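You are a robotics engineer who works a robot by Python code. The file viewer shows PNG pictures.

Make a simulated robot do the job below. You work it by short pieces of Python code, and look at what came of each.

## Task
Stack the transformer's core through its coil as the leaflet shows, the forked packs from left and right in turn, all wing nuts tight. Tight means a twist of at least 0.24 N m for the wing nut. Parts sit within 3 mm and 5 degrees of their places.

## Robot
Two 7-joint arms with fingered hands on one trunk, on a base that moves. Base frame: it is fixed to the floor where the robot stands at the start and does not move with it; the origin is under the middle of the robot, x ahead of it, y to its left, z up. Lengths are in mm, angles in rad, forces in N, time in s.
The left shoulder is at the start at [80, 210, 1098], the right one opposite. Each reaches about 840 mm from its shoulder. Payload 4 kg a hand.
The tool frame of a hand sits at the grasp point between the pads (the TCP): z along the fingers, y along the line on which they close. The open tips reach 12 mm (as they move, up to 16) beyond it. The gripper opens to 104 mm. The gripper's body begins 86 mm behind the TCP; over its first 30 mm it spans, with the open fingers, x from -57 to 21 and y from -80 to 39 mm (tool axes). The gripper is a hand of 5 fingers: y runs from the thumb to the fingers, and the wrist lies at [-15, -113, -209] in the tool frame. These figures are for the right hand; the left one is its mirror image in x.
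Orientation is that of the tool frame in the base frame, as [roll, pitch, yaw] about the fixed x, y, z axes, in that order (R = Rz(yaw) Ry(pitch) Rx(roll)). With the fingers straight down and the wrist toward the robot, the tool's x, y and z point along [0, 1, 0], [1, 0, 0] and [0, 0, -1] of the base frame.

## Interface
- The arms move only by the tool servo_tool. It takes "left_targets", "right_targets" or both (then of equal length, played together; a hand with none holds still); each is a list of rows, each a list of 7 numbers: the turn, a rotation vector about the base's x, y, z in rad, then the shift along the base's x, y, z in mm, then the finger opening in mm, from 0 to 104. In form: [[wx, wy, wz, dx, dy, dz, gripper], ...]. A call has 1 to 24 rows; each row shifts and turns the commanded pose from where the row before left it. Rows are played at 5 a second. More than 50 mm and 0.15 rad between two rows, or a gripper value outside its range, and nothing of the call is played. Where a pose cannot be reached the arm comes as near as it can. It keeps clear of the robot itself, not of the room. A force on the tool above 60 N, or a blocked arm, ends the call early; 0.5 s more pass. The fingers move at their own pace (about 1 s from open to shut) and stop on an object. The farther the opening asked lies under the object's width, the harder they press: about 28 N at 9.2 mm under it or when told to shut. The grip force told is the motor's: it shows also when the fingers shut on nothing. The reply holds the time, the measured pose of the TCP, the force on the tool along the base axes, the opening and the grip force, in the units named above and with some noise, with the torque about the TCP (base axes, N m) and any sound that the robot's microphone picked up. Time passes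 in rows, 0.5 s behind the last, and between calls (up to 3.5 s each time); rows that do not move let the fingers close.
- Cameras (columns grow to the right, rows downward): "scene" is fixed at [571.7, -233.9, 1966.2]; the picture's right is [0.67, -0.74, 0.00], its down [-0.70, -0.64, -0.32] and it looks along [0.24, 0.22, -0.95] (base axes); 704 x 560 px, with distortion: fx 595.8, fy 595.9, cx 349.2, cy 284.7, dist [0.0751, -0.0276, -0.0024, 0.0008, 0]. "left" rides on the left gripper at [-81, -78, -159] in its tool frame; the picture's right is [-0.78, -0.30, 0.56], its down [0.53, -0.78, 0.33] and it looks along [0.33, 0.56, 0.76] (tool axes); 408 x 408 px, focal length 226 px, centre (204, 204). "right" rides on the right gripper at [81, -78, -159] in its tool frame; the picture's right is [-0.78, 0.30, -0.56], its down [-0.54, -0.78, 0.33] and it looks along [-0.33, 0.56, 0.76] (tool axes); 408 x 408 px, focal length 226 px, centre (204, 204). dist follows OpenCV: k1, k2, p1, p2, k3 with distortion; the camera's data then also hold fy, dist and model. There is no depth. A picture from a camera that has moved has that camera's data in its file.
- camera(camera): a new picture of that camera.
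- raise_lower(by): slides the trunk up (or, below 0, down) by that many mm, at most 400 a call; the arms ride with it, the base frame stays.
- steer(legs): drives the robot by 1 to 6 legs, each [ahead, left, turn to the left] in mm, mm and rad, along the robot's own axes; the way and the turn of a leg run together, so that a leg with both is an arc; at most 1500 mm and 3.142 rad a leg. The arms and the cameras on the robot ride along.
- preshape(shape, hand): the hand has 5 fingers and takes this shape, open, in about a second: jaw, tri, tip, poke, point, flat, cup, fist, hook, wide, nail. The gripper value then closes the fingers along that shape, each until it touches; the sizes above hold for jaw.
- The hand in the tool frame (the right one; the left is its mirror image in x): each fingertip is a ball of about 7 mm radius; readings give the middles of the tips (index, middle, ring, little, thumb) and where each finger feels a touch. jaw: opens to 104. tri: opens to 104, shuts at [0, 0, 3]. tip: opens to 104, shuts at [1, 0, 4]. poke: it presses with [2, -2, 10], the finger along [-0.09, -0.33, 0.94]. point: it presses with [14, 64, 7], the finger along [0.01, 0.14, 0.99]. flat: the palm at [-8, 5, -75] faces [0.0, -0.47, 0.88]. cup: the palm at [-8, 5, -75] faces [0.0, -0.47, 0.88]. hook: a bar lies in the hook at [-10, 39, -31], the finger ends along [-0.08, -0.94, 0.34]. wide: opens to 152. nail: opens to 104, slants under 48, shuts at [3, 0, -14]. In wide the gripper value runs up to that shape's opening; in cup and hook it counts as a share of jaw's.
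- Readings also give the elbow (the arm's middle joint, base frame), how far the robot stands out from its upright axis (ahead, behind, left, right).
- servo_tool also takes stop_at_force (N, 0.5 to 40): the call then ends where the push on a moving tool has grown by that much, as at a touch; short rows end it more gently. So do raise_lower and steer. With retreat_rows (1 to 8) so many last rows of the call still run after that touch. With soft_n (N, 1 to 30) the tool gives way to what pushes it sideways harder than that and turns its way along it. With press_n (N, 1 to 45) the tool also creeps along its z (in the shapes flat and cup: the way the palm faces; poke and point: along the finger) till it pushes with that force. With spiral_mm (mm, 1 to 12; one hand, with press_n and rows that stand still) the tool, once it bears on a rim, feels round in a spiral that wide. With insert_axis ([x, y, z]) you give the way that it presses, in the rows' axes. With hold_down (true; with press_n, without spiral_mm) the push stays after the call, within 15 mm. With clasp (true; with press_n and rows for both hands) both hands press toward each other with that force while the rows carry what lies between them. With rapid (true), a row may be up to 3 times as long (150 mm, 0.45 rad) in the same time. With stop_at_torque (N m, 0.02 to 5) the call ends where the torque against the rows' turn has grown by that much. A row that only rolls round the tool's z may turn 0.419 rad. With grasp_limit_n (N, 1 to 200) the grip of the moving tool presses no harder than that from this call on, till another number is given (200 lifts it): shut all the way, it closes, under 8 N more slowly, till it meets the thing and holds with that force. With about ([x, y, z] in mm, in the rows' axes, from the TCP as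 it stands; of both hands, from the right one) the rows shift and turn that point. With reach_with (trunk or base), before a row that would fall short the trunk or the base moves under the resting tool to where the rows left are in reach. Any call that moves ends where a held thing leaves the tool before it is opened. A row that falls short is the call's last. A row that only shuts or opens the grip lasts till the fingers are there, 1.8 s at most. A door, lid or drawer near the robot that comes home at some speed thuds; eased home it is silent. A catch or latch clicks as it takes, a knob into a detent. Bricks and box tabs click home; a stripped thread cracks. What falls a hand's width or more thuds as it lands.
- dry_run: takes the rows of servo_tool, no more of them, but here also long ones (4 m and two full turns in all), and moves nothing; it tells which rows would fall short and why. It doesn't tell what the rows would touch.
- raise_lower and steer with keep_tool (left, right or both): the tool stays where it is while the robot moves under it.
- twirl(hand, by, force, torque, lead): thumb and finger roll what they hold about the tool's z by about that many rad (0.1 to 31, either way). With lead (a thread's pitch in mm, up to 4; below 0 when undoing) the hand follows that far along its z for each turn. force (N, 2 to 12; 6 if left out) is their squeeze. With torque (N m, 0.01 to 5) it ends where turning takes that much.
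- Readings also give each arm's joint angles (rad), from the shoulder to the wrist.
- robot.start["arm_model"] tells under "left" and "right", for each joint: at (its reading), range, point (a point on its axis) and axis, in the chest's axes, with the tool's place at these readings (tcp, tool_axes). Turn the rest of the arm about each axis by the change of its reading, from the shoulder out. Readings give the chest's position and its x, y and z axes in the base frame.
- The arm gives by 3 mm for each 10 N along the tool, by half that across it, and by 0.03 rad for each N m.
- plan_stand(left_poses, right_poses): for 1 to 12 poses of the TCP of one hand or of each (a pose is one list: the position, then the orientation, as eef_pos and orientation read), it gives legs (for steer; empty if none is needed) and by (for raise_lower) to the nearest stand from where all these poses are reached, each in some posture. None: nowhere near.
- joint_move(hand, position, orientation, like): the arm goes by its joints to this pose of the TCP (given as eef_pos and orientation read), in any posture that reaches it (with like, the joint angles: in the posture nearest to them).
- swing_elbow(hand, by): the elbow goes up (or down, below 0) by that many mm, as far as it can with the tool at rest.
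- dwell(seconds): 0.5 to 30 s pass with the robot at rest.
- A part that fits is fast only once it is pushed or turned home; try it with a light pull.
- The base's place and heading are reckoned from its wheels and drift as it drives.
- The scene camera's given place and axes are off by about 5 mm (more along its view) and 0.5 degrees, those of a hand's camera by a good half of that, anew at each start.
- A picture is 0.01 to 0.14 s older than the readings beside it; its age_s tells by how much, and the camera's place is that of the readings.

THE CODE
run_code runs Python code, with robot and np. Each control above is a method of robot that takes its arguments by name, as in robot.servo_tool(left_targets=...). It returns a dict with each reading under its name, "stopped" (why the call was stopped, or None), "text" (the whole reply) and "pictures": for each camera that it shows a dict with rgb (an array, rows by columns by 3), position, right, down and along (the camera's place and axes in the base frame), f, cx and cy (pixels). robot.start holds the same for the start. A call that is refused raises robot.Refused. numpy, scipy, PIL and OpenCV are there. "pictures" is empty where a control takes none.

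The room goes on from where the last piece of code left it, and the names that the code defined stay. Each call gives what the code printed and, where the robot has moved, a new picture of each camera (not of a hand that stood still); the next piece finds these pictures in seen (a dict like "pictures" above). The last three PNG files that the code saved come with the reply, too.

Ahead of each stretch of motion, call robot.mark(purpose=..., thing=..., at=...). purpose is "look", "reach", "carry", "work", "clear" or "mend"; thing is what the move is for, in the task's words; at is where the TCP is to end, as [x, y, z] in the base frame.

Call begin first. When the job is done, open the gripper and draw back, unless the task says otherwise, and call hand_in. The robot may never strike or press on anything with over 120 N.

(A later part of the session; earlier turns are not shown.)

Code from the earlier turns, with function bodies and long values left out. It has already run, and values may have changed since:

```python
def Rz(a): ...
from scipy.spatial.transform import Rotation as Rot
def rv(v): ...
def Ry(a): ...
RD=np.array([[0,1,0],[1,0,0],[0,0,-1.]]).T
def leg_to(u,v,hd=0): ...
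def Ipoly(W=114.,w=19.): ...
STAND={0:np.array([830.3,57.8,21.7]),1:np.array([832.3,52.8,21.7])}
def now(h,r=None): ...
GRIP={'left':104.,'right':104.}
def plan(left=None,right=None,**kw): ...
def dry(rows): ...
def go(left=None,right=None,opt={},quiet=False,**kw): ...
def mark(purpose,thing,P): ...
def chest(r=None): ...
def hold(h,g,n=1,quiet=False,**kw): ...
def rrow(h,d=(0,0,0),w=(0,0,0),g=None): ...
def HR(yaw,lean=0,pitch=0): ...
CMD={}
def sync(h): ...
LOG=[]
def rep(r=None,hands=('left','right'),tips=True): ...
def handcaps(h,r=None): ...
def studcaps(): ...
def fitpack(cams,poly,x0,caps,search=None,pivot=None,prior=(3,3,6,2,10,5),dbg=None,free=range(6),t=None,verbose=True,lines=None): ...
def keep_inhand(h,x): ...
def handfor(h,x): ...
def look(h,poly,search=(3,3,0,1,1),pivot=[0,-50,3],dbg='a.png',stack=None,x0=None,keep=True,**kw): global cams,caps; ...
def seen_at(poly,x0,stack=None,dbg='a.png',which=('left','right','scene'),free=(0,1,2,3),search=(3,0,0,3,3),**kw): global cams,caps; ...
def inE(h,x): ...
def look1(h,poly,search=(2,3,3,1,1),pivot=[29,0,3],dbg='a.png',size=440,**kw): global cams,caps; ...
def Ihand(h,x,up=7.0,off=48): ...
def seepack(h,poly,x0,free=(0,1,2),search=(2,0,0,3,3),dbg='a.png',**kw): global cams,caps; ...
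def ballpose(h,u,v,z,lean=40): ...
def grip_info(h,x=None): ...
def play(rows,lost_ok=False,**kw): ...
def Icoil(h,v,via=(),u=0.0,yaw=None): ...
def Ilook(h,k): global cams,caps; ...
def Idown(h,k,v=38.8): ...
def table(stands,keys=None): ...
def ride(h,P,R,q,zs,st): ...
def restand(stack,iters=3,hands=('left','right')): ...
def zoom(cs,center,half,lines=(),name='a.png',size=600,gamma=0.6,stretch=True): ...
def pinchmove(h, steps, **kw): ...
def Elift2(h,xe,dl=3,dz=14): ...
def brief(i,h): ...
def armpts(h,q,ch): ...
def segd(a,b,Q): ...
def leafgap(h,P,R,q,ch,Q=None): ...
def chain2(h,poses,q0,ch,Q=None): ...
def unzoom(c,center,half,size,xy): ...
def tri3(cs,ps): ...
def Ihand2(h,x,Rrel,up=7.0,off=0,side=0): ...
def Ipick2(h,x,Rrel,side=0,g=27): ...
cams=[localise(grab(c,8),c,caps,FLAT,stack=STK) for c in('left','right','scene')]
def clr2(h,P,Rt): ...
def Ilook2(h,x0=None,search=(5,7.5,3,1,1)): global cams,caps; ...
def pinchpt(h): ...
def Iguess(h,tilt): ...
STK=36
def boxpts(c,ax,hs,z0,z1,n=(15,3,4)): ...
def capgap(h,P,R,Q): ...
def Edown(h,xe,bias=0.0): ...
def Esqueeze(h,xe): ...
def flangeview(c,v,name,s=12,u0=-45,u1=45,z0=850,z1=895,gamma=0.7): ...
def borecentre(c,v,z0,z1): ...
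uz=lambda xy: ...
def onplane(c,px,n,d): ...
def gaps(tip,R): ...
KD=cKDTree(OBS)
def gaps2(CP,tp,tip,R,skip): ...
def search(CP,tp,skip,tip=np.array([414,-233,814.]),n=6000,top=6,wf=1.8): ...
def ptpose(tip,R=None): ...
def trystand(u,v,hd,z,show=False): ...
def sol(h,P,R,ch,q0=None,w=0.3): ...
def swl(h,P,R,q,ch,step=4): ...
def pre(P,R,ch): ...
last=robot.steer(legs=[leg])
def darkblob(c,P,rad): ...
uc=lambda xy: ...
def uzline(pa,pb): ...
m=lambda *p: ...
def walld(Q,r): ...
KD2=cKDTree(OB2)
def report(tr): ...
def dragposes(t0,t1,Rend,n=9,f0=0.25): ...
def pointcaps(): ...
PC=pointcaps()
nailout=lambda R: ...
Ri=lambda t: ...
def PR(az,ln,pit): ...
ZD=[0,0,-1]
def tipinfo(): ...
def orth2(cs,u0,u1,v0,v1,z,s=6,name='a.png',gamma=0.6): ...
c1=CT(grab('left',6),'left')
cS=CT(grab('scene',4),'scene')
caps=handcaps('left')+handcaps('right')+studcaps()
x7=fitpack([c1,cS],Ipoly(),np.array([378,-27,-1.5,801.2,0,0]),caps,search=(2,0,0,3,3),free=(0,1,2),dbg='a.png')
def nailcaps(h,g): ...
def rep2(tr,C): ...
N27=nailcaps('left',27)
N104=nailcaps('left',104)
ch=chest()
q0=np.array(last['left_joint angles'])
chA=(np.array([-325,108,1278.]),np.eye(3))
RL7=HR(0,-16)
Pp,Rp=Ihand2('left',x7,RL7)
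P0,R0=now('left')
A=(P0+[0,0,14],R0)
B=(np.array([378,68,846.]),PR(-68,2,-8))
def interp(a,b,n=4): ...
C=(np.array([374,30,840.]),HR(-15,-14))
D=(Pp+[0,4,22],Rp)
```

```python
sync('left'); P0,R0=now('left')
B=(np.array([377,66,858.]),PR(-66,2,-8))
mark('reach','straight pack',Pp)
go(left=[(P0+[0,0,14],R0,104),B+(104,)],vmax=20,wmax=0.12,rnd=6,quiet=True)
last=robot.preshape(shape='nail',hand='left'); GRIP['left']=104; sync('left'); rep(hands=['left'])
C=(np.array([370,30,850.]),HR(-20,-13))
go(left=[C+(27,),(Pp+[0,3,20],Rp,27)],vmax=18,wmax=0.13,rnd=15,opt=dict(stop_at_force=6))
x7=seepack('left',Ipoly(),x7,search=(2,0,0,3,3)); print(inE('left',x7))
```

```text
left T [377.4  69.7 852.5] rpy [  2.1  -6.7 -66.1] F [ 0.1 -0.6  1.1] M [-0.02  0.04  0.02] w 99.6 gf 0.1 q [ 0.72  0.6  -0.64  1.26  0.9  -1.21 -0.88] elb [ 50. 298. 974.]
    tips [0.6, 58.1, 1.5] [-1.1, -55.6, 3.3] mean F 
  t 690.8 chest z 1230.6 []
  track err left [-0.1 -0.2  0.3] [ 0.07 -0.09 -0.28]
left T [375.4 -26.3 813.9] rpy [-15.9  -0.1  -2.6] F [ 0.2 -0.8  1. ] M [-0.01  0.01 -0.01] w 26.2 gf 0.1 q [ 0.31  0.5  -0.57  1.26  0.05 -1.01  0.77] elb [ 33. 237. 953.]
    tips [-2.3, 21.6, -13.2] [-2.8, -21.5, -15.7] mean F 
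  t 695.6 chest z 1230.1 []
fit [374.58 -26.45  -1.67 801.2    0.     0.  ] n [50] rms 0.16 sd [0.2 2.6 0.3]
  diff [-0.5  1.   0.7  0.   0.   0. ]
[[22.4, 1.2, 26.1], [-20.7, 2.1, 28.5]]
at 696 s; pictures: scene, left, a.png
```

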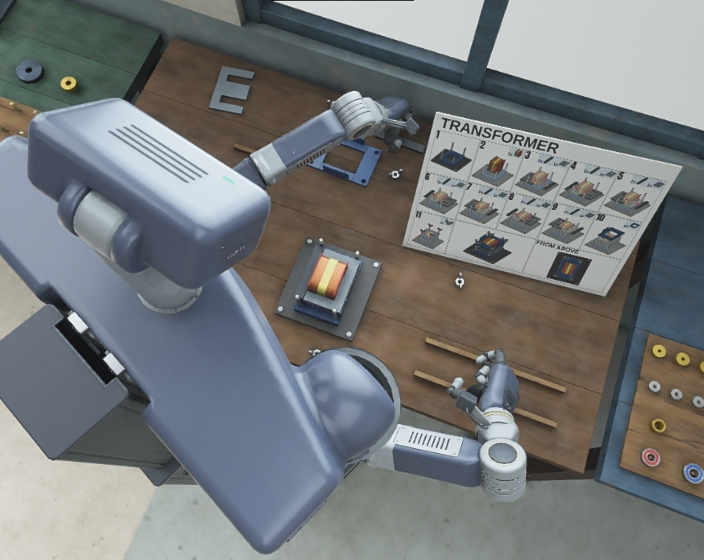

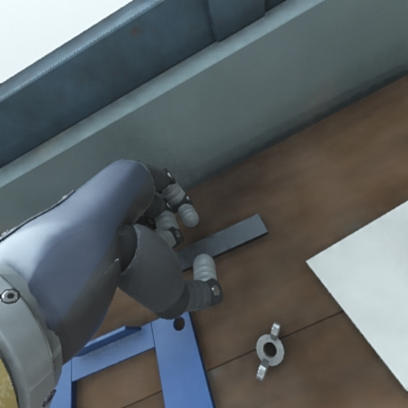

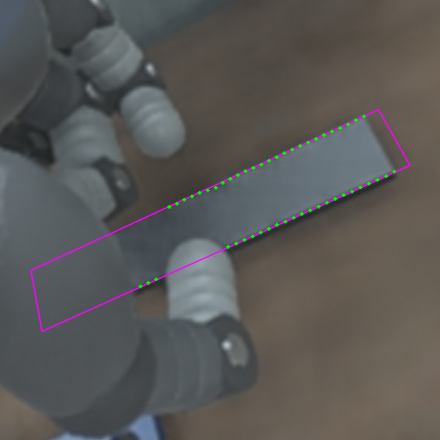

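```python
x0=x7.copy(); x0[1]=-22.3
x7=seepack('left',Ipoly(),x0,search=None); print(inE('left',x7))
cnut2=cams[0]
```

```text
fit [374.72 -22.03  -1.71 801.2    0.     0.  ] n [56] rms 0.16 sd [0.2 0.2 0.3]
  diff [ 0.1  0.3 -0.   0.   0.   0. ]
[[22.4, -3.2, 26.1], [-20.7, -2.3, 28.5]]
at 696 s; pictures: a.png
```

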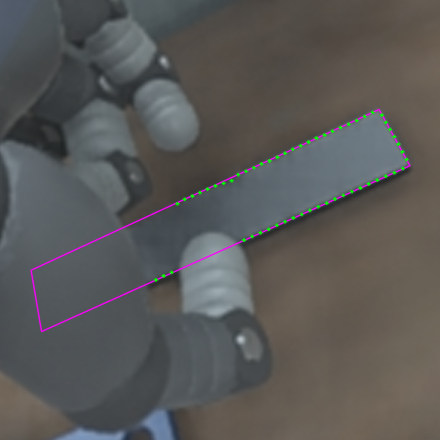

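```python
xp=Ipick2('left',x7,RL7); rep(hands=['left'])
```

```text
fit [374.72 -20.89  -1.79 801.2    0.     0.  ] n [58] rms 0.1 sd [0.1 0.2 0.2]
  diff [ 0.   1.1 -0.1  0.   0.   0. ]
[[22.3, -2.9, 10.9], [-20.8, -2.9, 13.5]]
down [374.8 -23.4 792.8]
tips [[21.8, -1.0, 5.0], [-21.3, -1.0, 7.4]] touch [None, None, None, None, [-23.6, 0.7, -1.6]]
tips [[15.5, -1.8, 5.4], [-16.0, -1.1, 7.0]] touch [[12.6, 0.6, 1.4], None, None, None, [-12.0, 0.7, 2.0]]
left T [375.4 -23.4 792.9] rpy [-15.9  -0.1  -1.5] F [ 0.5 -0.2  2.7] M [ 0.01  0.03 -0.01] w 15.8 gf 3.0 q [ 0.3   0.48 -0.57  1.22  0.03 -0.96  0.79] elb [ 31. 235. 952.]
    tips [-3.1, 14.8, -13.3] [-2.8, -16.7, -15.1] mean F 
  t 699.8 chest z 1230.1 ['left_touch: [[0.3, 11.9, -10.2], -, -, -, [0.3, -12.7, -10.8]]']
at 700 s; pictures: scene, left, a.png
```

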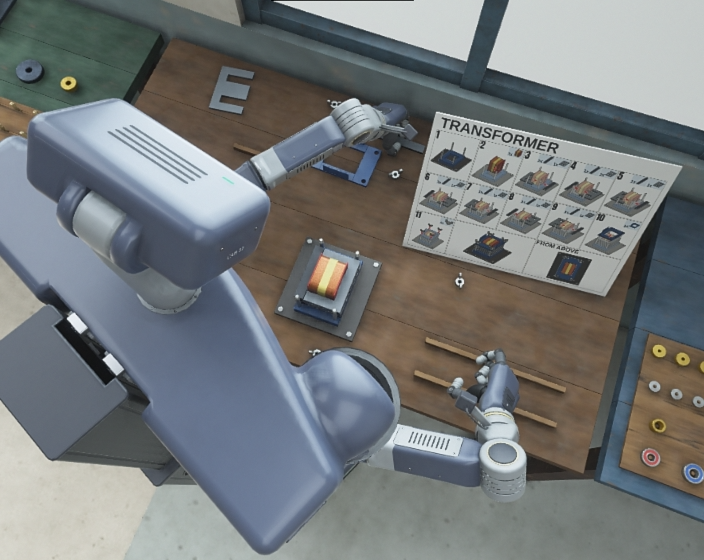

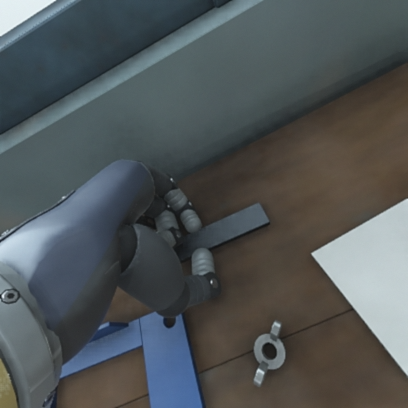

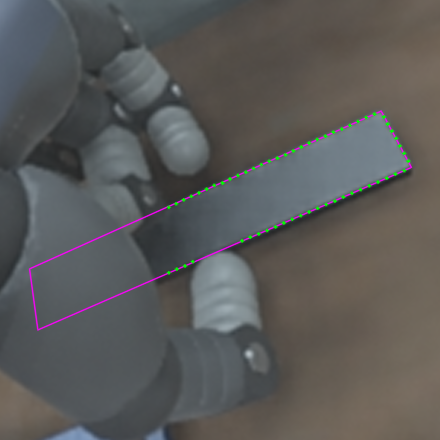

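```python
hold('left',0,n=2,press_n=2,insert_axis=ZD,grasp_limit_n=7,quiet=True); grip_info('left',xp); rep(hands=['left'])
xp=seepack('left',Ipoly(),xp,search=None); grip_info('left',xp)
```

```text
tips [[13.8, -1.5, 5.9], [-15.5, -0.9, 6.8]] touch [[9.3, 0.8, 0.1], None, None, None, [-10.0, 0.8, 0.8]]
left T [374.7 -22.9 792.4] rpy [-15.9  -0.1  -1.5] F [-1.   0.9  3.1] M [ 0.   -0.02 -0.03] w 14.9 gf 7.2 q [ 0.3   0.48 -0.57  1.22  0.03 -0.96  0.79] elb [ 29. 235. 955.]
    tips [-3.6, 13.7, -14.2] [-3.2, -15.6, -15.3] mean F [-0.98  0.24  2.82]
  t 700.7 chest z 1230.0 ['left_touch: [[0.2, 9.2, -9.3], -, -, -, [0.1, -10.1, -10.0]]']
fit [374.93 -22.65  -1.89 801.2    0.     0.  ] n [51] rms 0.12 sd [0.2 0.2 0.3]
  diff [ 0.2 -1.8 -0.1  0.   0.   0. ]
tips [[13.5, 0.3, 5.9], [-15.8, 0.8, 6.8]] touch [[9.0, 2.6, 0.1], None, None, None, [-10.3, 2.6, 0.8]]
at 701 s; pictures: scene, a.png
```

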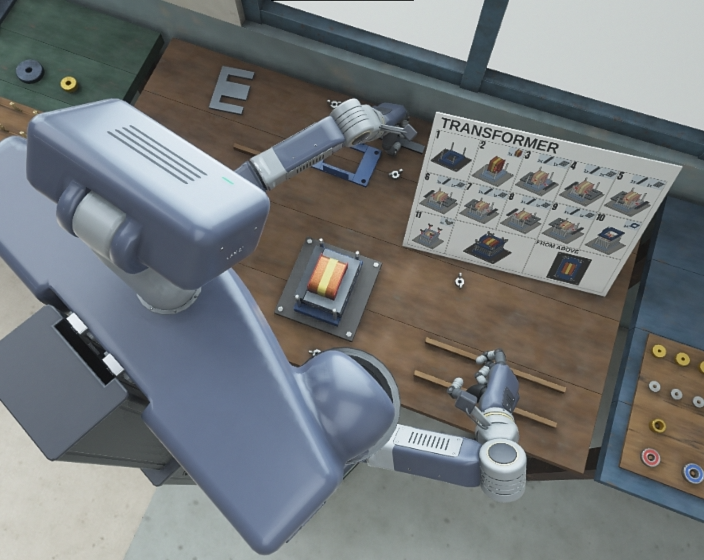

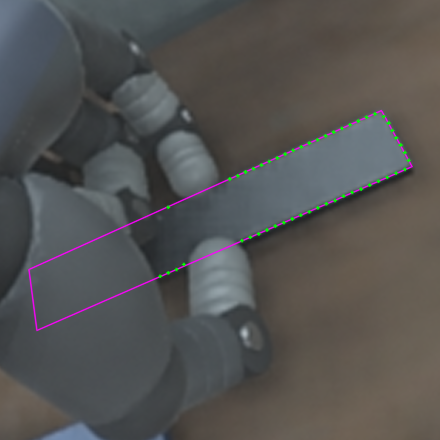

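```python
import re
keep_inhand('left',xp)
def brief(i):
    rows,kw,t=LOG[i]; h=list(rows)[0]
    g=lambda k:(re.search(k+r': (.*)',t) or [0,''])[1]
    S=np.sum(rows[h],0)
    print(i,g('clock'),h,len(rows[h]),'d',S[3:6].round(1),'g',rows[h][-1][6],{k:v for k,v in kw.items() if k!='insert_axis'},'w',g(h+'_gripper_width'),'gf',g(h+'_gripper_force'),g(h+'_touch'))
idx=[i for i,(r,kw,t) in enumerate(LOG) if kw.get('grasp_limit_n')==12]
print(idx)
for j in idx[-5:]:
    for i in range(j-1,j+2): brief(i)
    print()
```

```text
[8, 50, 116, 138, 158, 165, 203, 242, 252]
157 386.1 left 1 d [-0.3  0.8 -1.6] g 123.0 {} w 118.3 gf 0.1 
158 387.4 left 2 d [0. 0. 0.] g 98.0 {'grasp_limit_n': 12} w 111.3 gf 12.2 [[-7.1, 58.1, -2.7], -, -, -, [-0.8, -56.2, -5.1]]
159 388.8 left 4 d [ 0.  0. 14.] g 98.0 {} w 94.0 gf 0.0 

164 406.5 left 1 d [0. 0. 0.] g 0.0 {'grasp_limit_n': 6} w 14.1 gf 5.9 [[-0.7, 8.9, -8.7], -, -, -, [-0.4, -10.4, -9.8]]
165 407.3 left 1 d [0. 0. 0.] g 0.0 {'grasp_limit_n': 12} w 12.7 gf 11.8 [[0.6, 8.7, -7.7], -, -, -, [1.2, -9.8, -9.2]]
166 408.6 left 5 d [ 0.  0. 24.] g 0.0 {} w 12.1 gf 11.9 [[0.2, 7.7, -8.0], -, -, -, [-1.3, -11.0, -8.3]]

202 491.2 left 1 d [0. 0. 0.] g 0.0 {'press_n': 3, 'grasp_limit_n': 6} w 17.9 gf 6.4 [[-5.4, 12.8, -9.8], -, -, -, [-2.9, -14.0, -9.6]]
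203 492.4 left 3 d [ 0.  0. 17.] g 0.0 {'grasp_limit_n': 12} w 13.3 gf 12.1 [[-0.2, 9.1, -10.1], -, -, -, [-0.1, -9.6, -8.7]]
204 495.3 left 13 d [-185.4  -50.    74.8] g 0.0 {} w 13.2 gf 12.2 [[0.0, 8.6, -8.2], -, -, -, [-0.1, -9.8, -9.2]]

241 563.7 right 1 d [0. 0. 0.] g 0.0 {'press_n': 3, 'grasp_limit_n': 6} w 15.6 gf 6.4 [[0.9, 7.8, -9.1], -, -, -, [-0.6, -12.8, -10.2]]
242 565.0 right 3 d [ 0.  0. 17.] g 0.0 {'grasp_limit_n': 12} w 11.2 gf 12.0 [[0.2, 7.4, -7.7], -, -, -, [0.0, -11.8, -6.3]]
243 570.7 right 21 d [-355.4 -149.2   26.3] g 0.0 {} w 11.3 gf 12.2 [[0.7, 7.2, -8.5], -, -, -, [-1.4, -11.5, -7.7]]

251 585.1 right 15 d [-4.6 25.7 -1.2] g 0.0 {'stop_at_force': 3} w 12.6 gf 17.6 [[7.4, 8.8, -14.3], -, -, -, [6.6, -9.9, -14.6]]
252 586.0 right 3 d [0. 0. 0.] g 0.0 {'grasp_limit_n': 12} w 12.2 gf 12.4 [[4.2, 8.6, -14.0], -, -, -, [6.5, -10.4, -14.1]]
253 589.3 right 15 d [ 0.5 -4.9 -1.1] g 0.0 {'stop_at_force': 3} w 12.2 gf 12.0 [[3.0, 9.0, -11.8], -, -, -, [2.8, -8.9, -13.0]]
at 701 s; pictures: none, as the robot has not moved
```

```python
sync('left'); mark('carry','straight pack',now('left')[0]+[0,0,17])
play({'left':[rrow('left',(0,0,4)),rrow('left',(0,1,6)),rrow('left',(0,2,7))]},grasp_limit_n=12)
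xh=look1('left',Ipoly(),search=(2,3,3,1,1),pivot=[0,0,3]); grip_info('left')
ch=chest(); q0=np.array(last['left_joint angles'])
Pc,Rc=Ihand2('left',np.array([0,-13,-90,887.8,0,0]),RL7)
for z in (1231,1278):
    chain2('left',[now('left'),(np.array([330,50,880.]),Rz(-0.2)@Rp),(np.array([150,60,920.]),Rz(-0.9)@Rp),(Pc+[0,0,20],Rc),(Pc,Rc)],q0,(np.r_[ch[0][:2],z],ch[1]))
```

```text
track err left [-1.3 -2.  -0.8] [0.06 0.12 0.02]
left T [373.4 -21.9 808.6] rpy [-15.9   0.   -1.5] F [-0.7  0.3 -0.4] M [-0.02 -0.01  0.  ] w 13.0 gf 12.1 q [ 0.31  0.48 -0.56  1.26  0.04 -1.01  0.78] elb [ 30. 238. 957.]
    tips [-2.5, 13.9, -13.3] [-3.2, -15.6, -15.3] mean F 
  t 702.0 chest z 1230.7 ['left_touch: [[0.8, 9.7, -8.1], -, -, -, [-0.5, -10.3, -9.7]]']
fit [373.13 -19.87  -1.54 817.27   3.48   0.32] n [49] rms 0.1 sd [0.9 0.4 1.5 1.6 3.3 2. ]
  was [373.6 -21.7  -1.9 817.4   0.1   0.1]
tips [[14.2, -0.5, 4.9], [-15.3, -0.5, 6.9]] touch [[10.0, 0.9, -1.1], None, None, None, [-10.0, 0.2, 0.7]]
[373. -22. 809.] [ 0.33  0.47 -0.56  1.29  0.05 -1.01  0.76] err 0 mg 0.99 elb [ 28. 234. 954.] wr [ 262.   53. 1006.] leaf (152, 26)
[330.  50. 880.] [ 0.59  0.35 -0.53  1.67  0.31 -1.28  0.28] err 0 mg 0.72 elb [ -7. 260. 942.] wr [ 237.  147. 1077.] leaf (250, 116)
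[150.  60. 920.] [ 0.77  0.09 -0.54  2.11  0.67 -1.75 -0.37] err 0 mg 0.25 elb [-87. 249. 929.] wr [ 141.  194. 1117.] leaf (330, 126)
[ -2. -14. 900.] [ 0.55 -0.09 -0.77  2.16  0.62 -1.8  -0.59] err 0 mg 0.21 elb [-134.  246.  932.] wr [  70.  100. 1097.] leaf (287, 144)
[ -2. -14. 880.] [ 0.55 -0.15 -0.74  2.12  0.58 -1.76 -0.68] err 0 mg 0.25 elb [-153.  243.  935.] wr [  70.  100. 1077.] leaf (281, 136)
[373. -22. 809.] [ 0.32  0.44 -0.57  1.16  0.02 -0.87  0.78] err 0 mg 1.12 elb [ 22. 234. 998.] wr [ 262.   53. 1006.] leaf (152, 26)
[330.  50. 880.] [ 0.61  0.29 -0.55  1.58  0.3  -1.14  0.23] err 0 mg 0.87 elb [-26. 259. 984.] wr [ 237.  147. 1077.] leaf (250, 116)
[150.  60. 920.] [ 0.79 -0.04 -0.52  2.02  0.61 -1.63 -0.53] err 0 mg 0.37 elb [-122.  236.  977.] wr [ 141.  194. 1117.] leaf (330, 126)
[ -2. -14. 900.] [ 0.57 -0.22 -0.72  2.05  0.54 -1.7  -0.79] err 0 mg 0.31 elb [-172.  239.  987.] wr [  70.  100. 1097.] leaf (287, 144)
[ -2. -14. 880.] [ 0.57 -0.25 -0.69  2.    0.53 -1.65 -0.86] err 0 mg 0.36 elb [-183.  237.  990.] wr [  70.  100. 1077.] leaf (281, 136)
at 702 s; pictures: scene, left, a.png
```

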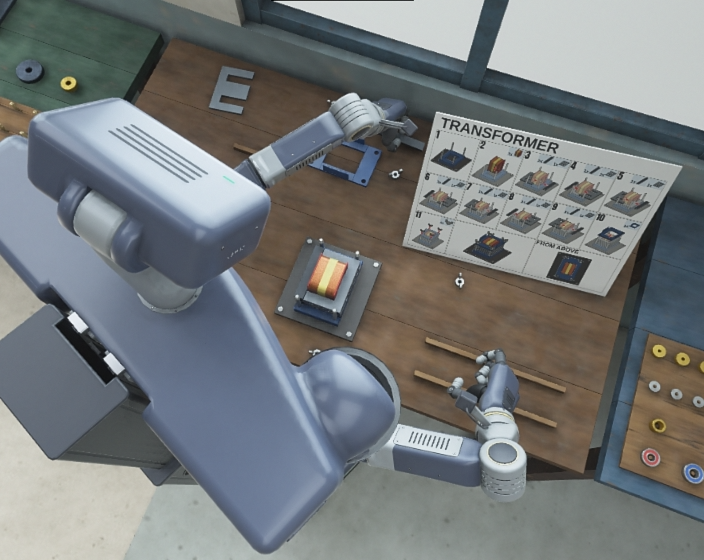

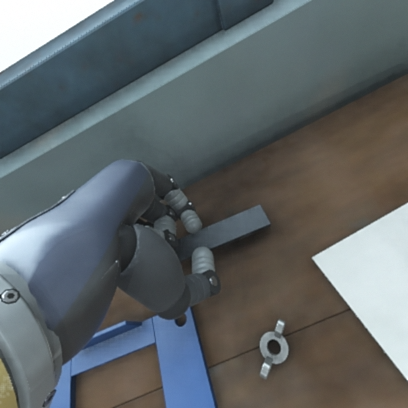

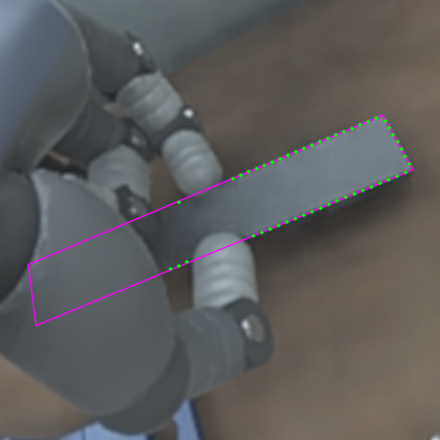

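```python
xI=np.array([0,-13,-90,887.8,0,0.])
Pe,Re=Ihand('left',xI,up=4.4,off=48.5)
for z in (1231,1255,1278):
    chA=(np.array([-325,108,z]),np.eye(3)); print(z)
    q=chain2('left',[(np.array([190,45,915.]),Rz(-0.8)@Rp),(Pc+[0,0,20],Rc),(Pe+[0,0,14],Re),(Pe+[0,-25,-20],Ry(np.radians(-8))@Re)],q0,chA)
    qr=np.array(last['right_joint angles'])
    q=chain2('right',[(np.array([-10,-175,890.]),HR(0,36)),ballpose('right',4,56,867.4)],qr,chA)
for i in range(243,262): brief(i)
```

```text
1231
[190.  45. 915.] [ 0.14  0.76 -0.75  1.33  0.88 -1.29 -0.1 ] err 0 mg 0.72 elb [ -50.  353. 1002.] wr [ 168.  178. 1112.] leaf (304, 107)
[ -2. -14. 900.] [ 0.04  0.63 -0.92  1.55  1.07 -1.47 -0.43] err 0 mg 0.53 elb [-76. 335. 980.] wr [  70.  100. 1097.] leaf (287, 144)
[-46. -14. 892.] [ 0.11  0.43 -1.11  1.87  0.68 -1.42 -0.37] err 0 mg 0.59 elb [-127.  344.  954.] wr [ -31.  100. 1101.] leaf (359, 201)
[-46. -38. 858.] [ 0.06  0.37 -1.2   1.81  0.46 -1.27 -0.37] err 0 mg 0.74 elb [-142.  338.  947.] wr [ -60.   75. 1067.] leaf (354, 188)
[ -10. -175.  890.] [ 0.46 -0.08  0.55  1.99  0.96 -1.86 -0.48] err 0 mg 0.15 elb [-274.  -79.  930.] wr [-123. -310. 1050.] leaf (368, 139)
[  4. -49. 855.] [ 0.32 -0.42  0.18  2.07  0.93 -1.32 -0.31] err 0 mg 0.5 elb [-374.  -59.  962.] wr [-109. -195. 1006.] leaf (325, 110)
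1255
[190.  45. 915.] [ 0.14  0.73 -0.77  1.3   0.87 -1.23 -0.14] err 0 mg 0.77 elb [ -58.  353. 1019.] wr [ 168.  178. 1112.] leaf (304, 107)
[ -2. -14. 900.] [ 0.05  0.59 -0.95  1.52  1.06 -1.43 -0.48] err 0 mg 0.58 elb [-85. 338. 998.] wr [  70.  100. 1097.] leaf (287, 144)
[-46. -14. 892.] [ 0.15  0.37 -1.14  1.83  0.64 -1.37 -0.43] err 0 mg 0.64 elb [-145.  346.  971.] wr [ -31.  100. 1101.] leaf (359, 201)
[-46. -38. 858.] [ 0.1   0.31 -1.22  1.76  0.43 -1.2  -0.43] err 0 mg 0.8 elb [-160.  340.  966.] wr [ -60.   75. 1067.] leaf (354, 188)
[ -10. -175.  890.] [ 0.45 -0.12  0.54  1.93  0.96 -1.78 -0.54] err 0 mg 0.22 elb [-285.  -75.  956.] wr [-123. -310. 1050.] leaf (368, 139)
[  4. -49. 855.] [ 0.33 -0.43  0.16  2.    0.94 -1.27 -0.38] err 0 mg 0.57 elb [-376.  -57.  987.] wr [-109. -195. 1006.] leaf (325, 110)
1278
[190.  45. 915.] [ 0.14  0.7  -0.79  1.26  0.87 -1.18 -0.17] err 0 mg 0.83 elb [ -64.  353. 1037.] wr [ 168.  178. 1112.] leaf (304, 107)
[ -2. -14. 900.] [ 0.06  0.56 -0.97  1.47  1.04 -1.38 -0.53] err 0 mg 0.62 elb [ -93.  339. 1017.] wr [  70.  100. 1097.] leaf (287, 144)
[-46. -14. 892.] [ 0.18  0.32 -1.16  1.78  0.61 -1.32 -0.5 ] err 0 mg 0.69 elb [-162.  347.  989.] wr [ -31.  100. 1101.] leaf (359, 201)
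[-46. -38. 858.] [ 0.12  0.26 -1.23  1.71  0.41 -1.14 -0.49] err 0 mg 0.86 elb [-175.  341.  985.] wr [ -60.   75. 1067.] leaf (354, 188)
[ -10. -175.  890.] [ 0.44 -0.14  0.53  1.87  0.95 -1.72 -0.59] err 0 mg 0.29 elb [-293.  -72.  980.] wr [-123. -310. 1050.] leaf (368, 139)
[  4. -49. 855.] [ 0.34 -0.43  0.15  1.92  0.96 -1.22 -0.45] err 0 mg 0.65 elb [-376.  -56. 1010.] wr [-109. -195. 1006.] leaf (325, 110)
243 570.7 right 21 d [-355.4 -149.2   26.3] g 0.0 {} w 11.3 gf 12.2 [[0.7, 7.2, -8.5], -, -, -, [-1.4, -11.5, -7.7]]
244 572.3 right 8 d [-1.3 -0.5 -9.2] g 0.0 {'stop_at_force': 2.4} w 10.6 gf 11.3 [[1.5, 7.7, -7.0], -, -, -, [2.2, -10.9, -6.4]]
245 573.8 right 1 d [0. 0. 0.] g 28.0 {} w 28.4 gf 0.1 
246 576.1 right 6 d [-43.9 -19.4   5.6] g 27.0 {} w 28.4 gf 0.1 
247 577.4 right 5 d [  0.1  -1.3 -13.6] g 27.0 {'stop_at_force': 2.5} w 28.4 gf 0.1 
248 579.1 right 2 d [ 0.6 -0.3  0.5] g 0.0 {'grasp_limit_n': 6} w 15.0 gf 5.9 [[2.8, 8.7, -14.1], -, -, -, [3.4, -10.0, -15.4]]
249 580.0 right 2 d [0. 0. 0.] g 0.0 {'grasp_limit_n': 18} w 12.7 gf 18.2 [[5.3, 8.9, -13.2], -, -, -, [3.2, -8.8, -15.0]]
250 581.8 right 6 d [ 0.8  0.3 16.3] g 0.0 {} w 12.1 gf 18.0 [[12.2, 8.7, -13.9], -, -, -, [4.3, -9.7, -15.7]]
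251 585.1 right 15 d [-4.6 25.7 -1.2] g 0.0 {'stop_at_force': 3} w 12.6 gf 17.6 [[7.4, 8.8, -14.3], -, -, -, [6.6, -9.9, -14.6]]
252 586.0 right 3 d [0. 0. 0.] g 0.0 {'grasp_limit_n': 12} w 12.2 gf 12.4 [[4.2, 8.6, -14.0], -, -, -, [6.5, -10.4, -14.1]]
253 589.3 right 15 d [ 0.5 -4.9 -1.1] g 0.0 {'stop_at_force': 3} w 12.2 gf 12.0 [[3.0, 9.0, -11.8], -, -, -, [2.8, -8.9, -13.0]]
254 591.8 right 11 d [ -1.9   7.2 -21.9] g 0.0 {'stop_at_force': 2.6} w 12.2 gf 11.8 [[4.6, 8.7, -13.0], -, -, -, [2.4, -9.9, -13.4]]
255 593.6 right 7 d [  0.1  -2.4 -16.9] g 0.0 {'stop_at_force': 2.8} w 12.5 gf 12.1 [[3.8, 9.1, -12.7], -, -, -, [3.3, -9.4, -15.0]]
256 594.7 right 5 d [ 0.  0. -5.] g 0.0 {'stop_at_force': 2.0} w 12.5 gf 12.0 [[3.7, 8.7, -14.3], -, -, -, [3.1, -10.4, -15.5]]
257 596.4 right 4 d [0. 0. 0.] g 25.0 {'grasp_limit_n': 6} w 25.5 gf 0.0 [-, -, -, -, [-9.2, -42.2, -19.4]]
258 598.1 right 6 d [-0.9 -0.4 57. ] g 25.0 {'grasp_limit_n': 20} w 25.3 gf 0.0 
259 600.9 right 11 d [184.7  90.8  20.9] g 34.0 {} w 33.3 gf 0.0 
260 605.4 right 11 d [ 96.3 233.9 -54.9] g 39.5 {} w 39.6 gf 0.1 
261 606.6 right 5 d [  2.2   1.  -22. ] g 39.5 {} w 39.6 gf 0.0
at 702 s; pictures: none, as the robot has not moved
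```

```python
P0,R0=CMD['left']
W=[(np.array([372,15,835.]),R0),(np.array([335,50,865.]),Rz(-0.15)@R0),(np.array([185,45,905.]),Rz(-0.8)@R0)]
tr=[(P0,R0)]; 
for w in W: tr+=interp(tr[-1],w,3)
rep2(tr,N27)
mark('carry','straight pack',Pc)
go(left=[w+(0,) for w in W],vmax=22,wmax=0.11,rnd=25); grip_info('left')
print(leg_to(-325,108,0))
```

```text
[375. -20. 809.] wall 23 leaf 28 floor 15 obs 20
[374.  -8. 818.] wall 24 leaf 36 floor 24 obs 21
[373.   3. 826.] wall 25 leaf 46 floor 32 obs 28
[372.  15. 835.] wall 26 leaf 57 floor 41 obs 27
[360.  27. 845.] wall 38 leaf 73 floor 51 obs 27
[347.  38. 855.] wall 51 leaf 91 floor 61 obs 34
[335.  50. 865.] wall 63 leaf 108 floor 71 obs 46
[285.  48. 878.] wall 113 leaf 140 floor 84 obs 59
[235.  47. 892.] wall 155 leaf 126 floor 97 obs 71
[185.  45. 905.] wall 201 leaf 104 floor 111 obs 94
  track err left [-0.8 -0.4  1.5] [-0.25  0.33 -0.25]
left T [184.2  44.6 906.5] rpy [-16.3  -0.  -47.6] F [ 0.7 -0.5 -1.5] M [-0.   -0.03  0.01] w 12.4 gf 11.6 q [ 0.66  0.14 -0.52  1.99  0.59 -1.6  -0.26] elb [-74. 259. 925.]
    tips [-2.5, 13.9, -13.3] [-1.6, -16.1, -16.6] mean F 
  t 705.2 chest z 1230.9 ['left_touch: [[1.0, 8.4, -8.2], -, -, -, [1.0, -10.1, -7.8]]']
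tips [[14.2, -0.5, 4.9], [-15.8, 1.4, 7.6]] touch [[8.7, 1.1, -1.1], None, None, None, [-9.8, 1.0, -1.6]]
[-76.25586153877191, 3.985279689039927, 0.4337364476827695]
at 705 s; pictures: scene, left
```

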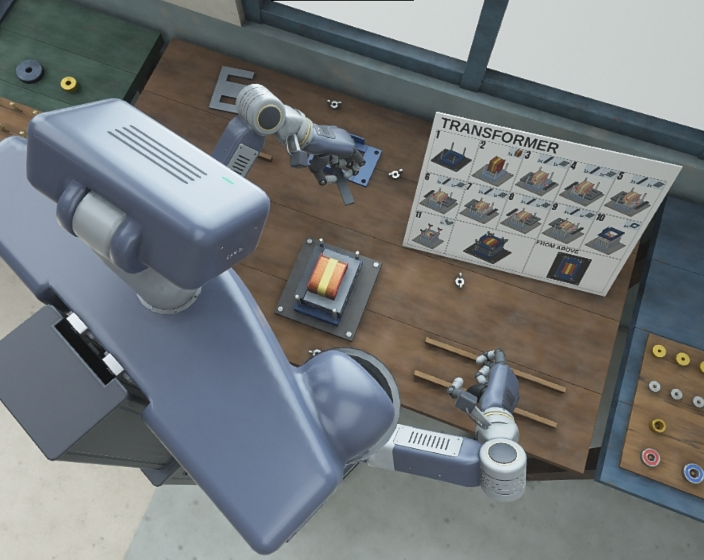

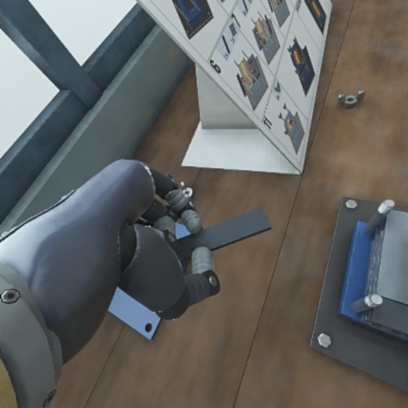

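```python
xh=look('left',Ipoly(),search=(2,3,3,1,1),pivot=[0,0,3],stack=STK); grip_info('left')
Pt,Rt_=handfor('left',xI); print(Pt,Rot.from_matrix(Rt_@RD.T).as_euler('xyz',degrees=True))
dry(plan(left=[(Pt+[0,0,20],Rt_,0),(Pt,Rt_,0)],vmax=22,wmax=0.11))
```

```text
loc left [ 0.13 -0.97  0.16 -0.21 -0.   -0.05] [24] 2 cost 3.8
 loc right [ 0.26 -0.18  0.09 -0.02 -0.06 -0.07] [] 1 cost 0.3
fit [186.51  46.78 -48.87 911.33   4.22   2.47] n [33, 45] rms 0.37 sd [0.7 0.7 0.9 1.5 2.  2.3]
  was [185.5  46.2 -47.6 915.2   3.    0.3]
tips [[13.6, -0.9, 9.3], [-16.5, 0.4, 10.8]] touch [[8.3, 0.5, 3.1], None, None, None, [-10.1, -0.1, 2.0]]
[ -3.54802854 -13.35015335 883.23170645] [-20.604184    -2.40249572 -88.55309924]
12 rows; dry: every row is in reach
left fingertips at the last pose, as now bent (base frame): [[846.0, 30.0, 897.0], [864.0, 58.0, 935.0], [879.0, 65.0, 935.0], [891.0, 71.0, 935.0], [835.0, 58.0, 897.0]]
at 705 s; pictures: scene, a.png
```

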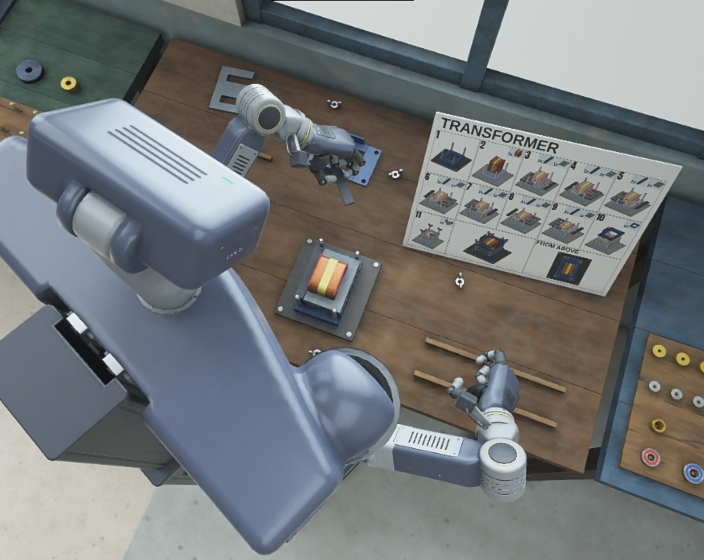

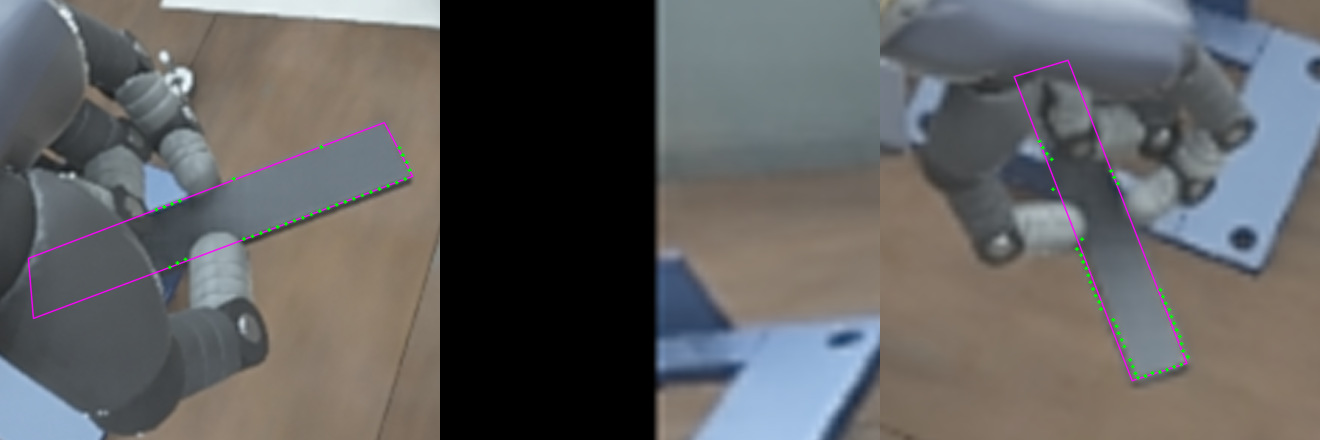

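```python
xh[4]=3.2; xh[5]=1.2; keep_inhand('left',xh)
xc=Icoil('left',-13,yaw=-90); print(xc); rep(hands=['left'])
xc=seen_at(Ipoly(),xc,stack=STK); print(inE('left',xc))
```

```text
loc left [ 0.03 -0.06  0.75  0.   -0.02  0.03] [5] 2 cost 7.0
 loc right [ 0.25 -0.2   0.07 -0.02 -0.06 -0.07] [] 1 cost 0.3
fit [  0.76 -14.17 -91.28 893.78  -1.62  -0.3 ] n [47, 48] rms 0.24 sd [0.3 0.3 0.5 0.6 1.  1.2]
  was [  1.1 -15.5 -90.1 893.5  -0.3   0.3]
stopped in row 7 (left hand): the force on the tool changed by as much as was asked; the commanded pose now lies on the row's line, as far along as the tool got [ -0.2 -12.  -90.2 886.1  -1.7  -0.4]
[ -0.15907581 -12.02914608 -90.16801496 887.8          0.           0.        ]
left T [ -3.2 -13.7 881.1] rpy [-20.   -0.9 -87.7] F [-0.5 -0.1  0.5] M [-0.03 -0.01 -0.01] w 28.6 gf 0.1 q [ 0.47 -0.12 -0.66  2.08  0.65 -1.74 -0.61] elb [-148.  253.  932.]
    tips [-2.1, 21.5, -14.1] [-1.6, -21.5, -15.3] mean F [0.23 0.08 0.32]
  t 711.0 chest z 1230.7 []
 loc left [-0.13 -0.51  0.56 -0.07  0.02  0.  ] [5] 2 cost 6.6
 loc right [ 0.25 -0.2   0.07 -0.02 -0.06 -0.07] [] 1 cost 0.3
fit [  1.06 -12.56 -89.64 888.53   0.     0.  ] n [49, 62] rms 0.25 sd [0.6 0.2 0.3 0.4]
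[[22.3, -0.7, 6.9], [-20.7, -1.3, 7.1]]
at 711 s; pictures: scene, left, a.png
```

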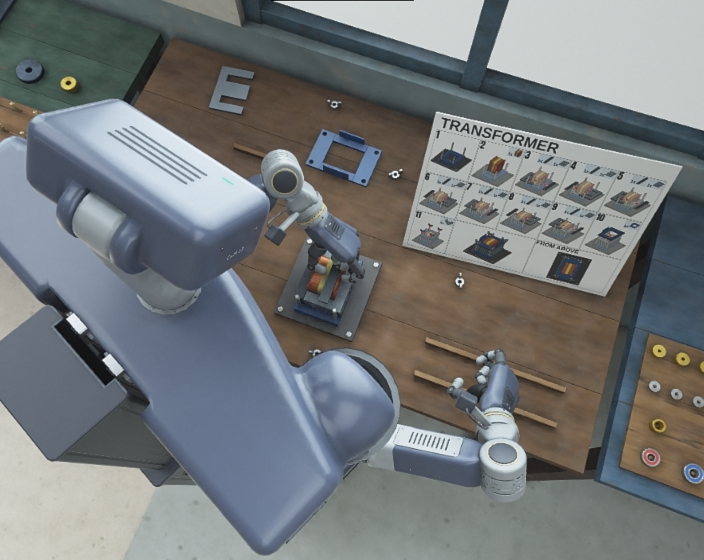

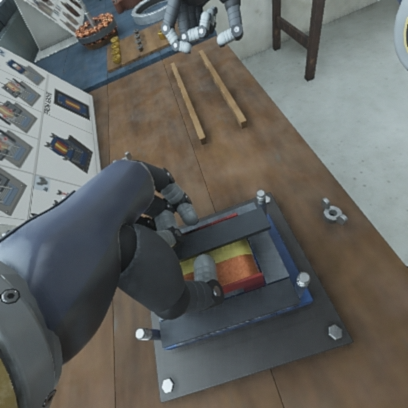

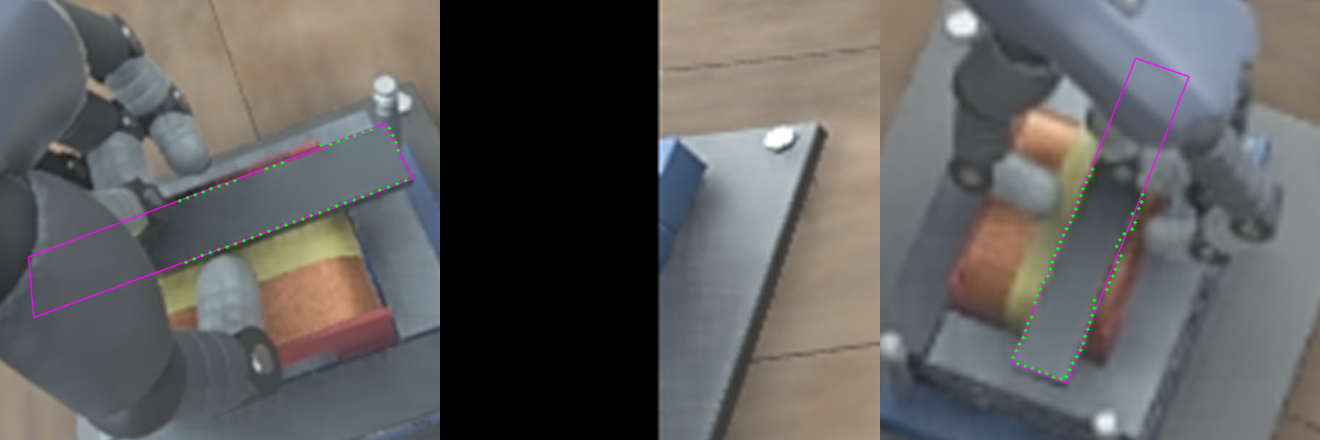

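```python
P0,R0=CMD['left']; mark('reach','straight pack (its near end)',Pe)
go(left=[(P0+[0,0,14],R0,28),(P0+[-16,0,28],Ry(np.radians(-8))@R0,27)],vmax=12,rnd=6,quiet=True)
lg=leg_to(-325,108,0); print(lg)
last=robot.steer(legs=[lg],keep_tool='left'); print(last['stopped']); STAND[4]=STAND[3].copy(); cur=4; sync('left'); sync('right'); rep(); print(chest())
```

```text
[-76.25586153877191, 3.985279689039927, 0.4337364476827695]
None
left T [-20.9 -15.8 907.9] rpy [-11.8  -1.6 -87.6] F [ 0.3  0.2 -0.2] M [ 0.   -0.04  0.01] w 27.7 gf 0.0 q [-0.01  0.51 -0.84  1.69  0.9  -1.49 -0.4 ] elb [-113.  330.  960.]
    tips [-2.1, 20.7, -14.3] [-1.6, -21.5, -15.3] mean F 
right T [ -12.2 -175.6  890.7] rpy [36.3 -0.1 -0.5] F [0.1 0.7 0.3] M [ 0.01 -0.03  0.02] w 41.2 gf 0.0 q [ 0.46 -0.07  0.56  1.97  0.96 -1.85 -0.48] elb [-276.  -77.  932.]
    tips [0.5, 27.4, -14.7] [1.8, -28.7, -14.8] mean F 
  t 717.0 chest z 1230.6 []
(array([-326.35773735,  105.62326022, 1230.6       ]), array([[ 0.99998338,  0.00351745,  0.00148868],
       [-0.00351745,  0.99998338, -0.00058637],
       [-0.0015    ,  0.0006    ,  1.        ]]))
at 717 s; pictures: scene, right, left
```

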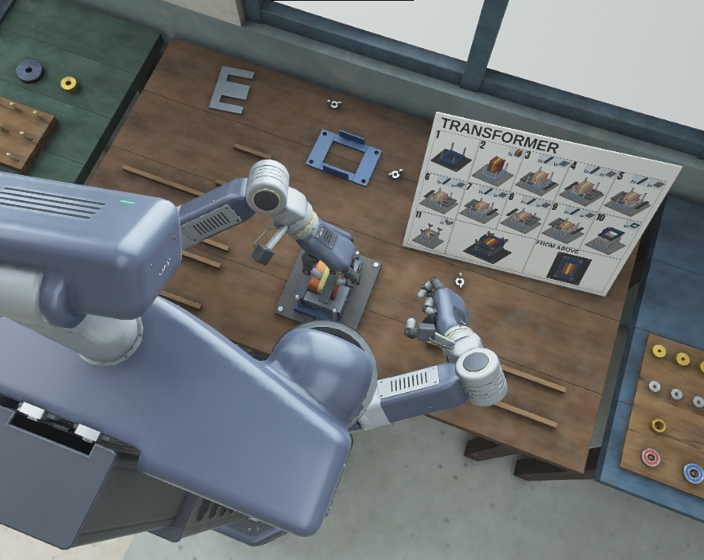

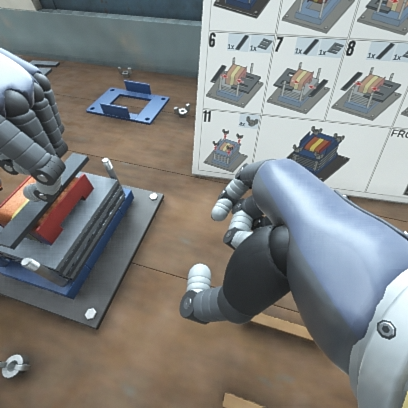

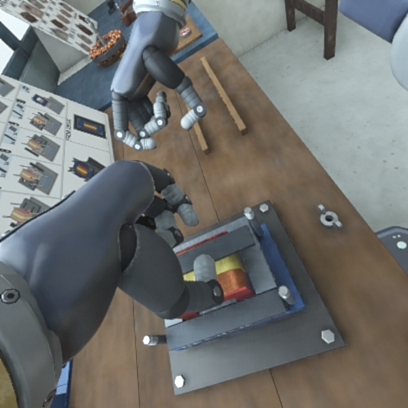

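```python
restand(36); sync('left'); sync('right')
xc=seen_at(Ipoly(),xc,stack=STK); print(inE('left',xc))
for i in range(205,226): brief(i)
```

```text
loc left [-0.46 -0.82  2.05 -0.06 -0.    0.33] [4] 2 cost 3.0
 loc right [ 1.01  1.54  0.92  0.11  0.33 -0.16] [22, 8] 2 cost 4.9
shift [-0.01  0.09] deg 0.229 res [ 0.   0.7  0.1  0.3  0.6  0.5 -0.4 -1.6 -0.4 -0. ]
 loc left [-0.2  -0.73  1.81 -0.05 -0.03  0.16] [4] 2 cost 2.4
 loc right [ 0.56  1.51  1.02  0.15  0.38 -0.36] [24, 8] 2 cost 5.7
shift [ 0.11 -0.  ] deg 0.047 res [-0.   0.7  0.1  0.2  0.6  0.5 -0.3 -1.5 -0.3  0.1]
 loc left [-0.23 -0.7   1.79 -0.05 -0.03  0.13] [4] 2 cost 2.3
 loc right [ 0.37  1.54  1.04  0.16  0.39 -0.4 ] [24, 8] 2 cost 5.7
shift [0.02 0.  ] deg 0.013 res [-0.   0.7  0.1  0.2  0.6  0.4 -0.3 -1.5 -0.3  0.1]
[836.27802016  56.50323806  21.21007048]
 loc left [-0.11 -0.56  0.9  -0.07 -0.03  0.08] [4] 2 cost 3.6
 loc right [ 0.06  1.76  0.64  0.11  0.3  -0.37] [22, 8] 2 cost 11.2
fit [ -0.47 -13.17 -89.67 888.63   0.     0.  ] n [41, 54, 40] rms 0.23 sd [0.2 0.1 0.2 0.1]
[[22.7, -18.5, 34.3], [-19.5, -19.6, 34.0]]
205 496.9 left 8 d [ 1.5 -0.9 -9.2] g 0.0 {'stop_at_force': 2.4} w 13.2 gf 11.9 [[0.0, 8.8, -9.7], -, -, -, [-0.1, -10.0, -9.0]]
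206 498.4 left 1 d [0. 0. 0.] g 28.0 {} w 28.6 gf 0.1 
207 500.1 left 6 d [-44.2 -18.1   7.9] g 27.0 {} w 28.4 gf 0.0 
208 501.6 left 5 d [  1.8   2.6 -11.9] g 27.0 {'stop_at_force': 2.5} w 28.4 gf 0.0 
209 502.0 left 1 d [-0.9 -1.   0. ] g 27.0 {} w 28.4 gf 0.1 
210 503.3 left 2 d [0.6 1.2 0.5] g 0.0 {'grasp_limit_n': 6} w 15.6 gf 5.8 [[-3.7, 9.1, -14.2], -, -, -, [-2.6, -10.0, -15.4]]
211 504.3 left 2 d [0. 0. 0.] g 0.0 {'grasp_limit_n': 18} w 12.0 gf 18.0 [[-2.6, 9.8, -14.3], -, -, -, [-2.7, -10.1, -14.6]]
212 505.9 left 6 d [ 0.7  0.3 14.1] g 0.0 {} w 11.8 gf 18.2 [[-3.6, 9.1, -12.1], -, -, -, [-3.3, -10.0, -14.5]]
213 508.0 left 9 d [ 10.2 -25.5   2.3] g 0.0 {} w 12.4 gf 18.6 [[-3.7, 8.7, -12.4], -, -, -, [-3.4, -9.9, -15.4]]
214 510.3 left 9 d [  0.8   0.6 -27.6] g 0.0 {'stop_at_force': 2.5} w 12.5 gf 17.8 [[-3.2, 9.0, -13.1], -, -, -, [-5.6, -10.3, -13.5]]
215 512.1 left 7 d [  0.8   1.2 -19.8] g 0.0 {'stop_at_force': 2.8} w 10.4 gf 18.1 [[-3.8, 5.1, -12.2], -, -, -, [-2.1, -11.1, -4.4]]
216 513.8 left 4 d [-0.6  1.5 -2. ] g 25.0 {'grasp_limit_n': 6} w 28.7 gf 0.1 [-, -, -, -, [8.7, -44.5, -22.1]]
217 515.4 left 6 d [-3.2 -1.2 60. ] g 25.0 {'grasp_limit_n': 20} w 25.3 gf 0.1 
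218 519.5 left 30 d [ 69.3 498.5 -84.6] g 39.5 {} w 34.8 gf 0.0 
219 523.0 left 30 d [ 69.3 498.5 -84.6] g 39.5 {} w 38.2 gf 0.1 
220 524.9 left 8 d [  1.5  -0.8 -22.5] g 39.5 {'stop_at_force': 3.5} w 38.2 gf 0.0 
221 526.0 left 3 d [ 0.   0.  -3.3] g 39.5 {} w 38.2 gf 0.1 
222 527.1 left 9 d [ 0.   0.  -9.9] g 39.5 {'stop_at_force': 2.0} w 38.1 gf 0.0 [-, -, -, -, [4.7, -35.6, -9.5]]
223 529.0 left 4 d [0. 0. 0.] g 35.0 {'press_n': 5, 'grasp_limit_n': 6} w 35.5 gf 1.0 [[3.4, 40.8, -13.1], -, -, -, [3.2, -37.2, -10.3]]
224 529.9 left 2 d [0. 0. 0.] g 18.0 {'press_n': 5, 'grasp_limit_n': 20} w 34.4 gf 15.9 [[2.3, 20.2, -9.0], -, -, -, [1.1, -18.4, -8.1]]
225 530.4 left 2 d [0. 0. 0.] g 18.0 {'press_n': 5, 'grasp_limit_n': 20} w 34.2 gf 20.2 [[2.5, 19.8, -8.0], -, -, -, [1.0, -17.9, -6.8]]
at 717 s; pictures: a.png
```

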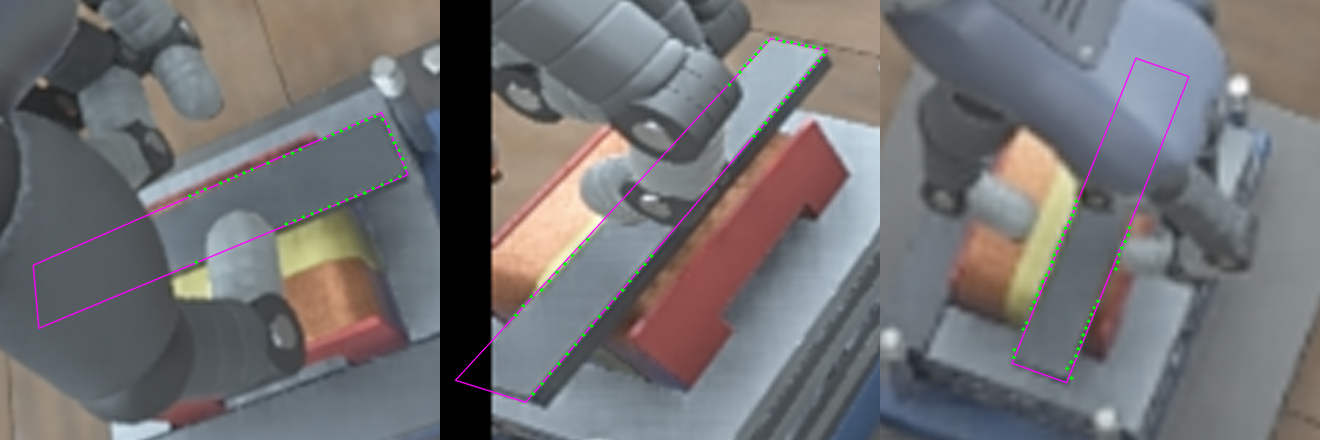

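```python
Pe,Re=Ihand('left',xc,up=4.6,off=48.5)
mark('reach','straight pack (its near end)',Pe)
go(left=[(Pe+[0,0,20],Re,27),(Pe+[0,0,11],Re,27)],vmax=12,wmax=0.08,rnd=5)
print(inE('left',xc))
xc=seen_at(Ipoly(),xc,stack=STK,search=None); t=np.array(inE('left',xc)); print(t)
```

```text
track err left [ 1. -0.  3.] [-0.09  0.06 -0.29]
left T [-45.5 -14.  892.7] rpy [ -0.1  -0.1 -90. ] F [-0.3 -0.5 -0.8] M [-0.03 -0.01 -0.02] w 27.7 gf 0.0 q [ 0.01  0.38 -0.96  1.84  0.64 -1.46 -0.43] elb [-147.  334.  944.]
    tips [-2.1, 20.7, -14.3] [-1.6, -21.5, -15.3] mean F 
  t 719.2 chest z 1230.6 []
[[21.2, -47.2, 18.4], [-21.0, -46.5, 19.3]]
 loc left [ 0.4   0.65 -0.19  0.12 -0.01 -0.15] [34] 3 cost 5.4
 loc right [-0.1   2.14  0.69  0.08  0.29 -0.45] [228, 8] 2 cost 14.4
fit [  0.63 -12.36 -89.26 887.72   0.     0.  ] n [21, 52, 19] rms 0.28 sd [0.3 0.2 0.4 0.3]
[[ 21.7 -48.5  19.3]
 [-20.5 -47.5  20.2]]
at 719 s; pictures: scene, left, a.png
```

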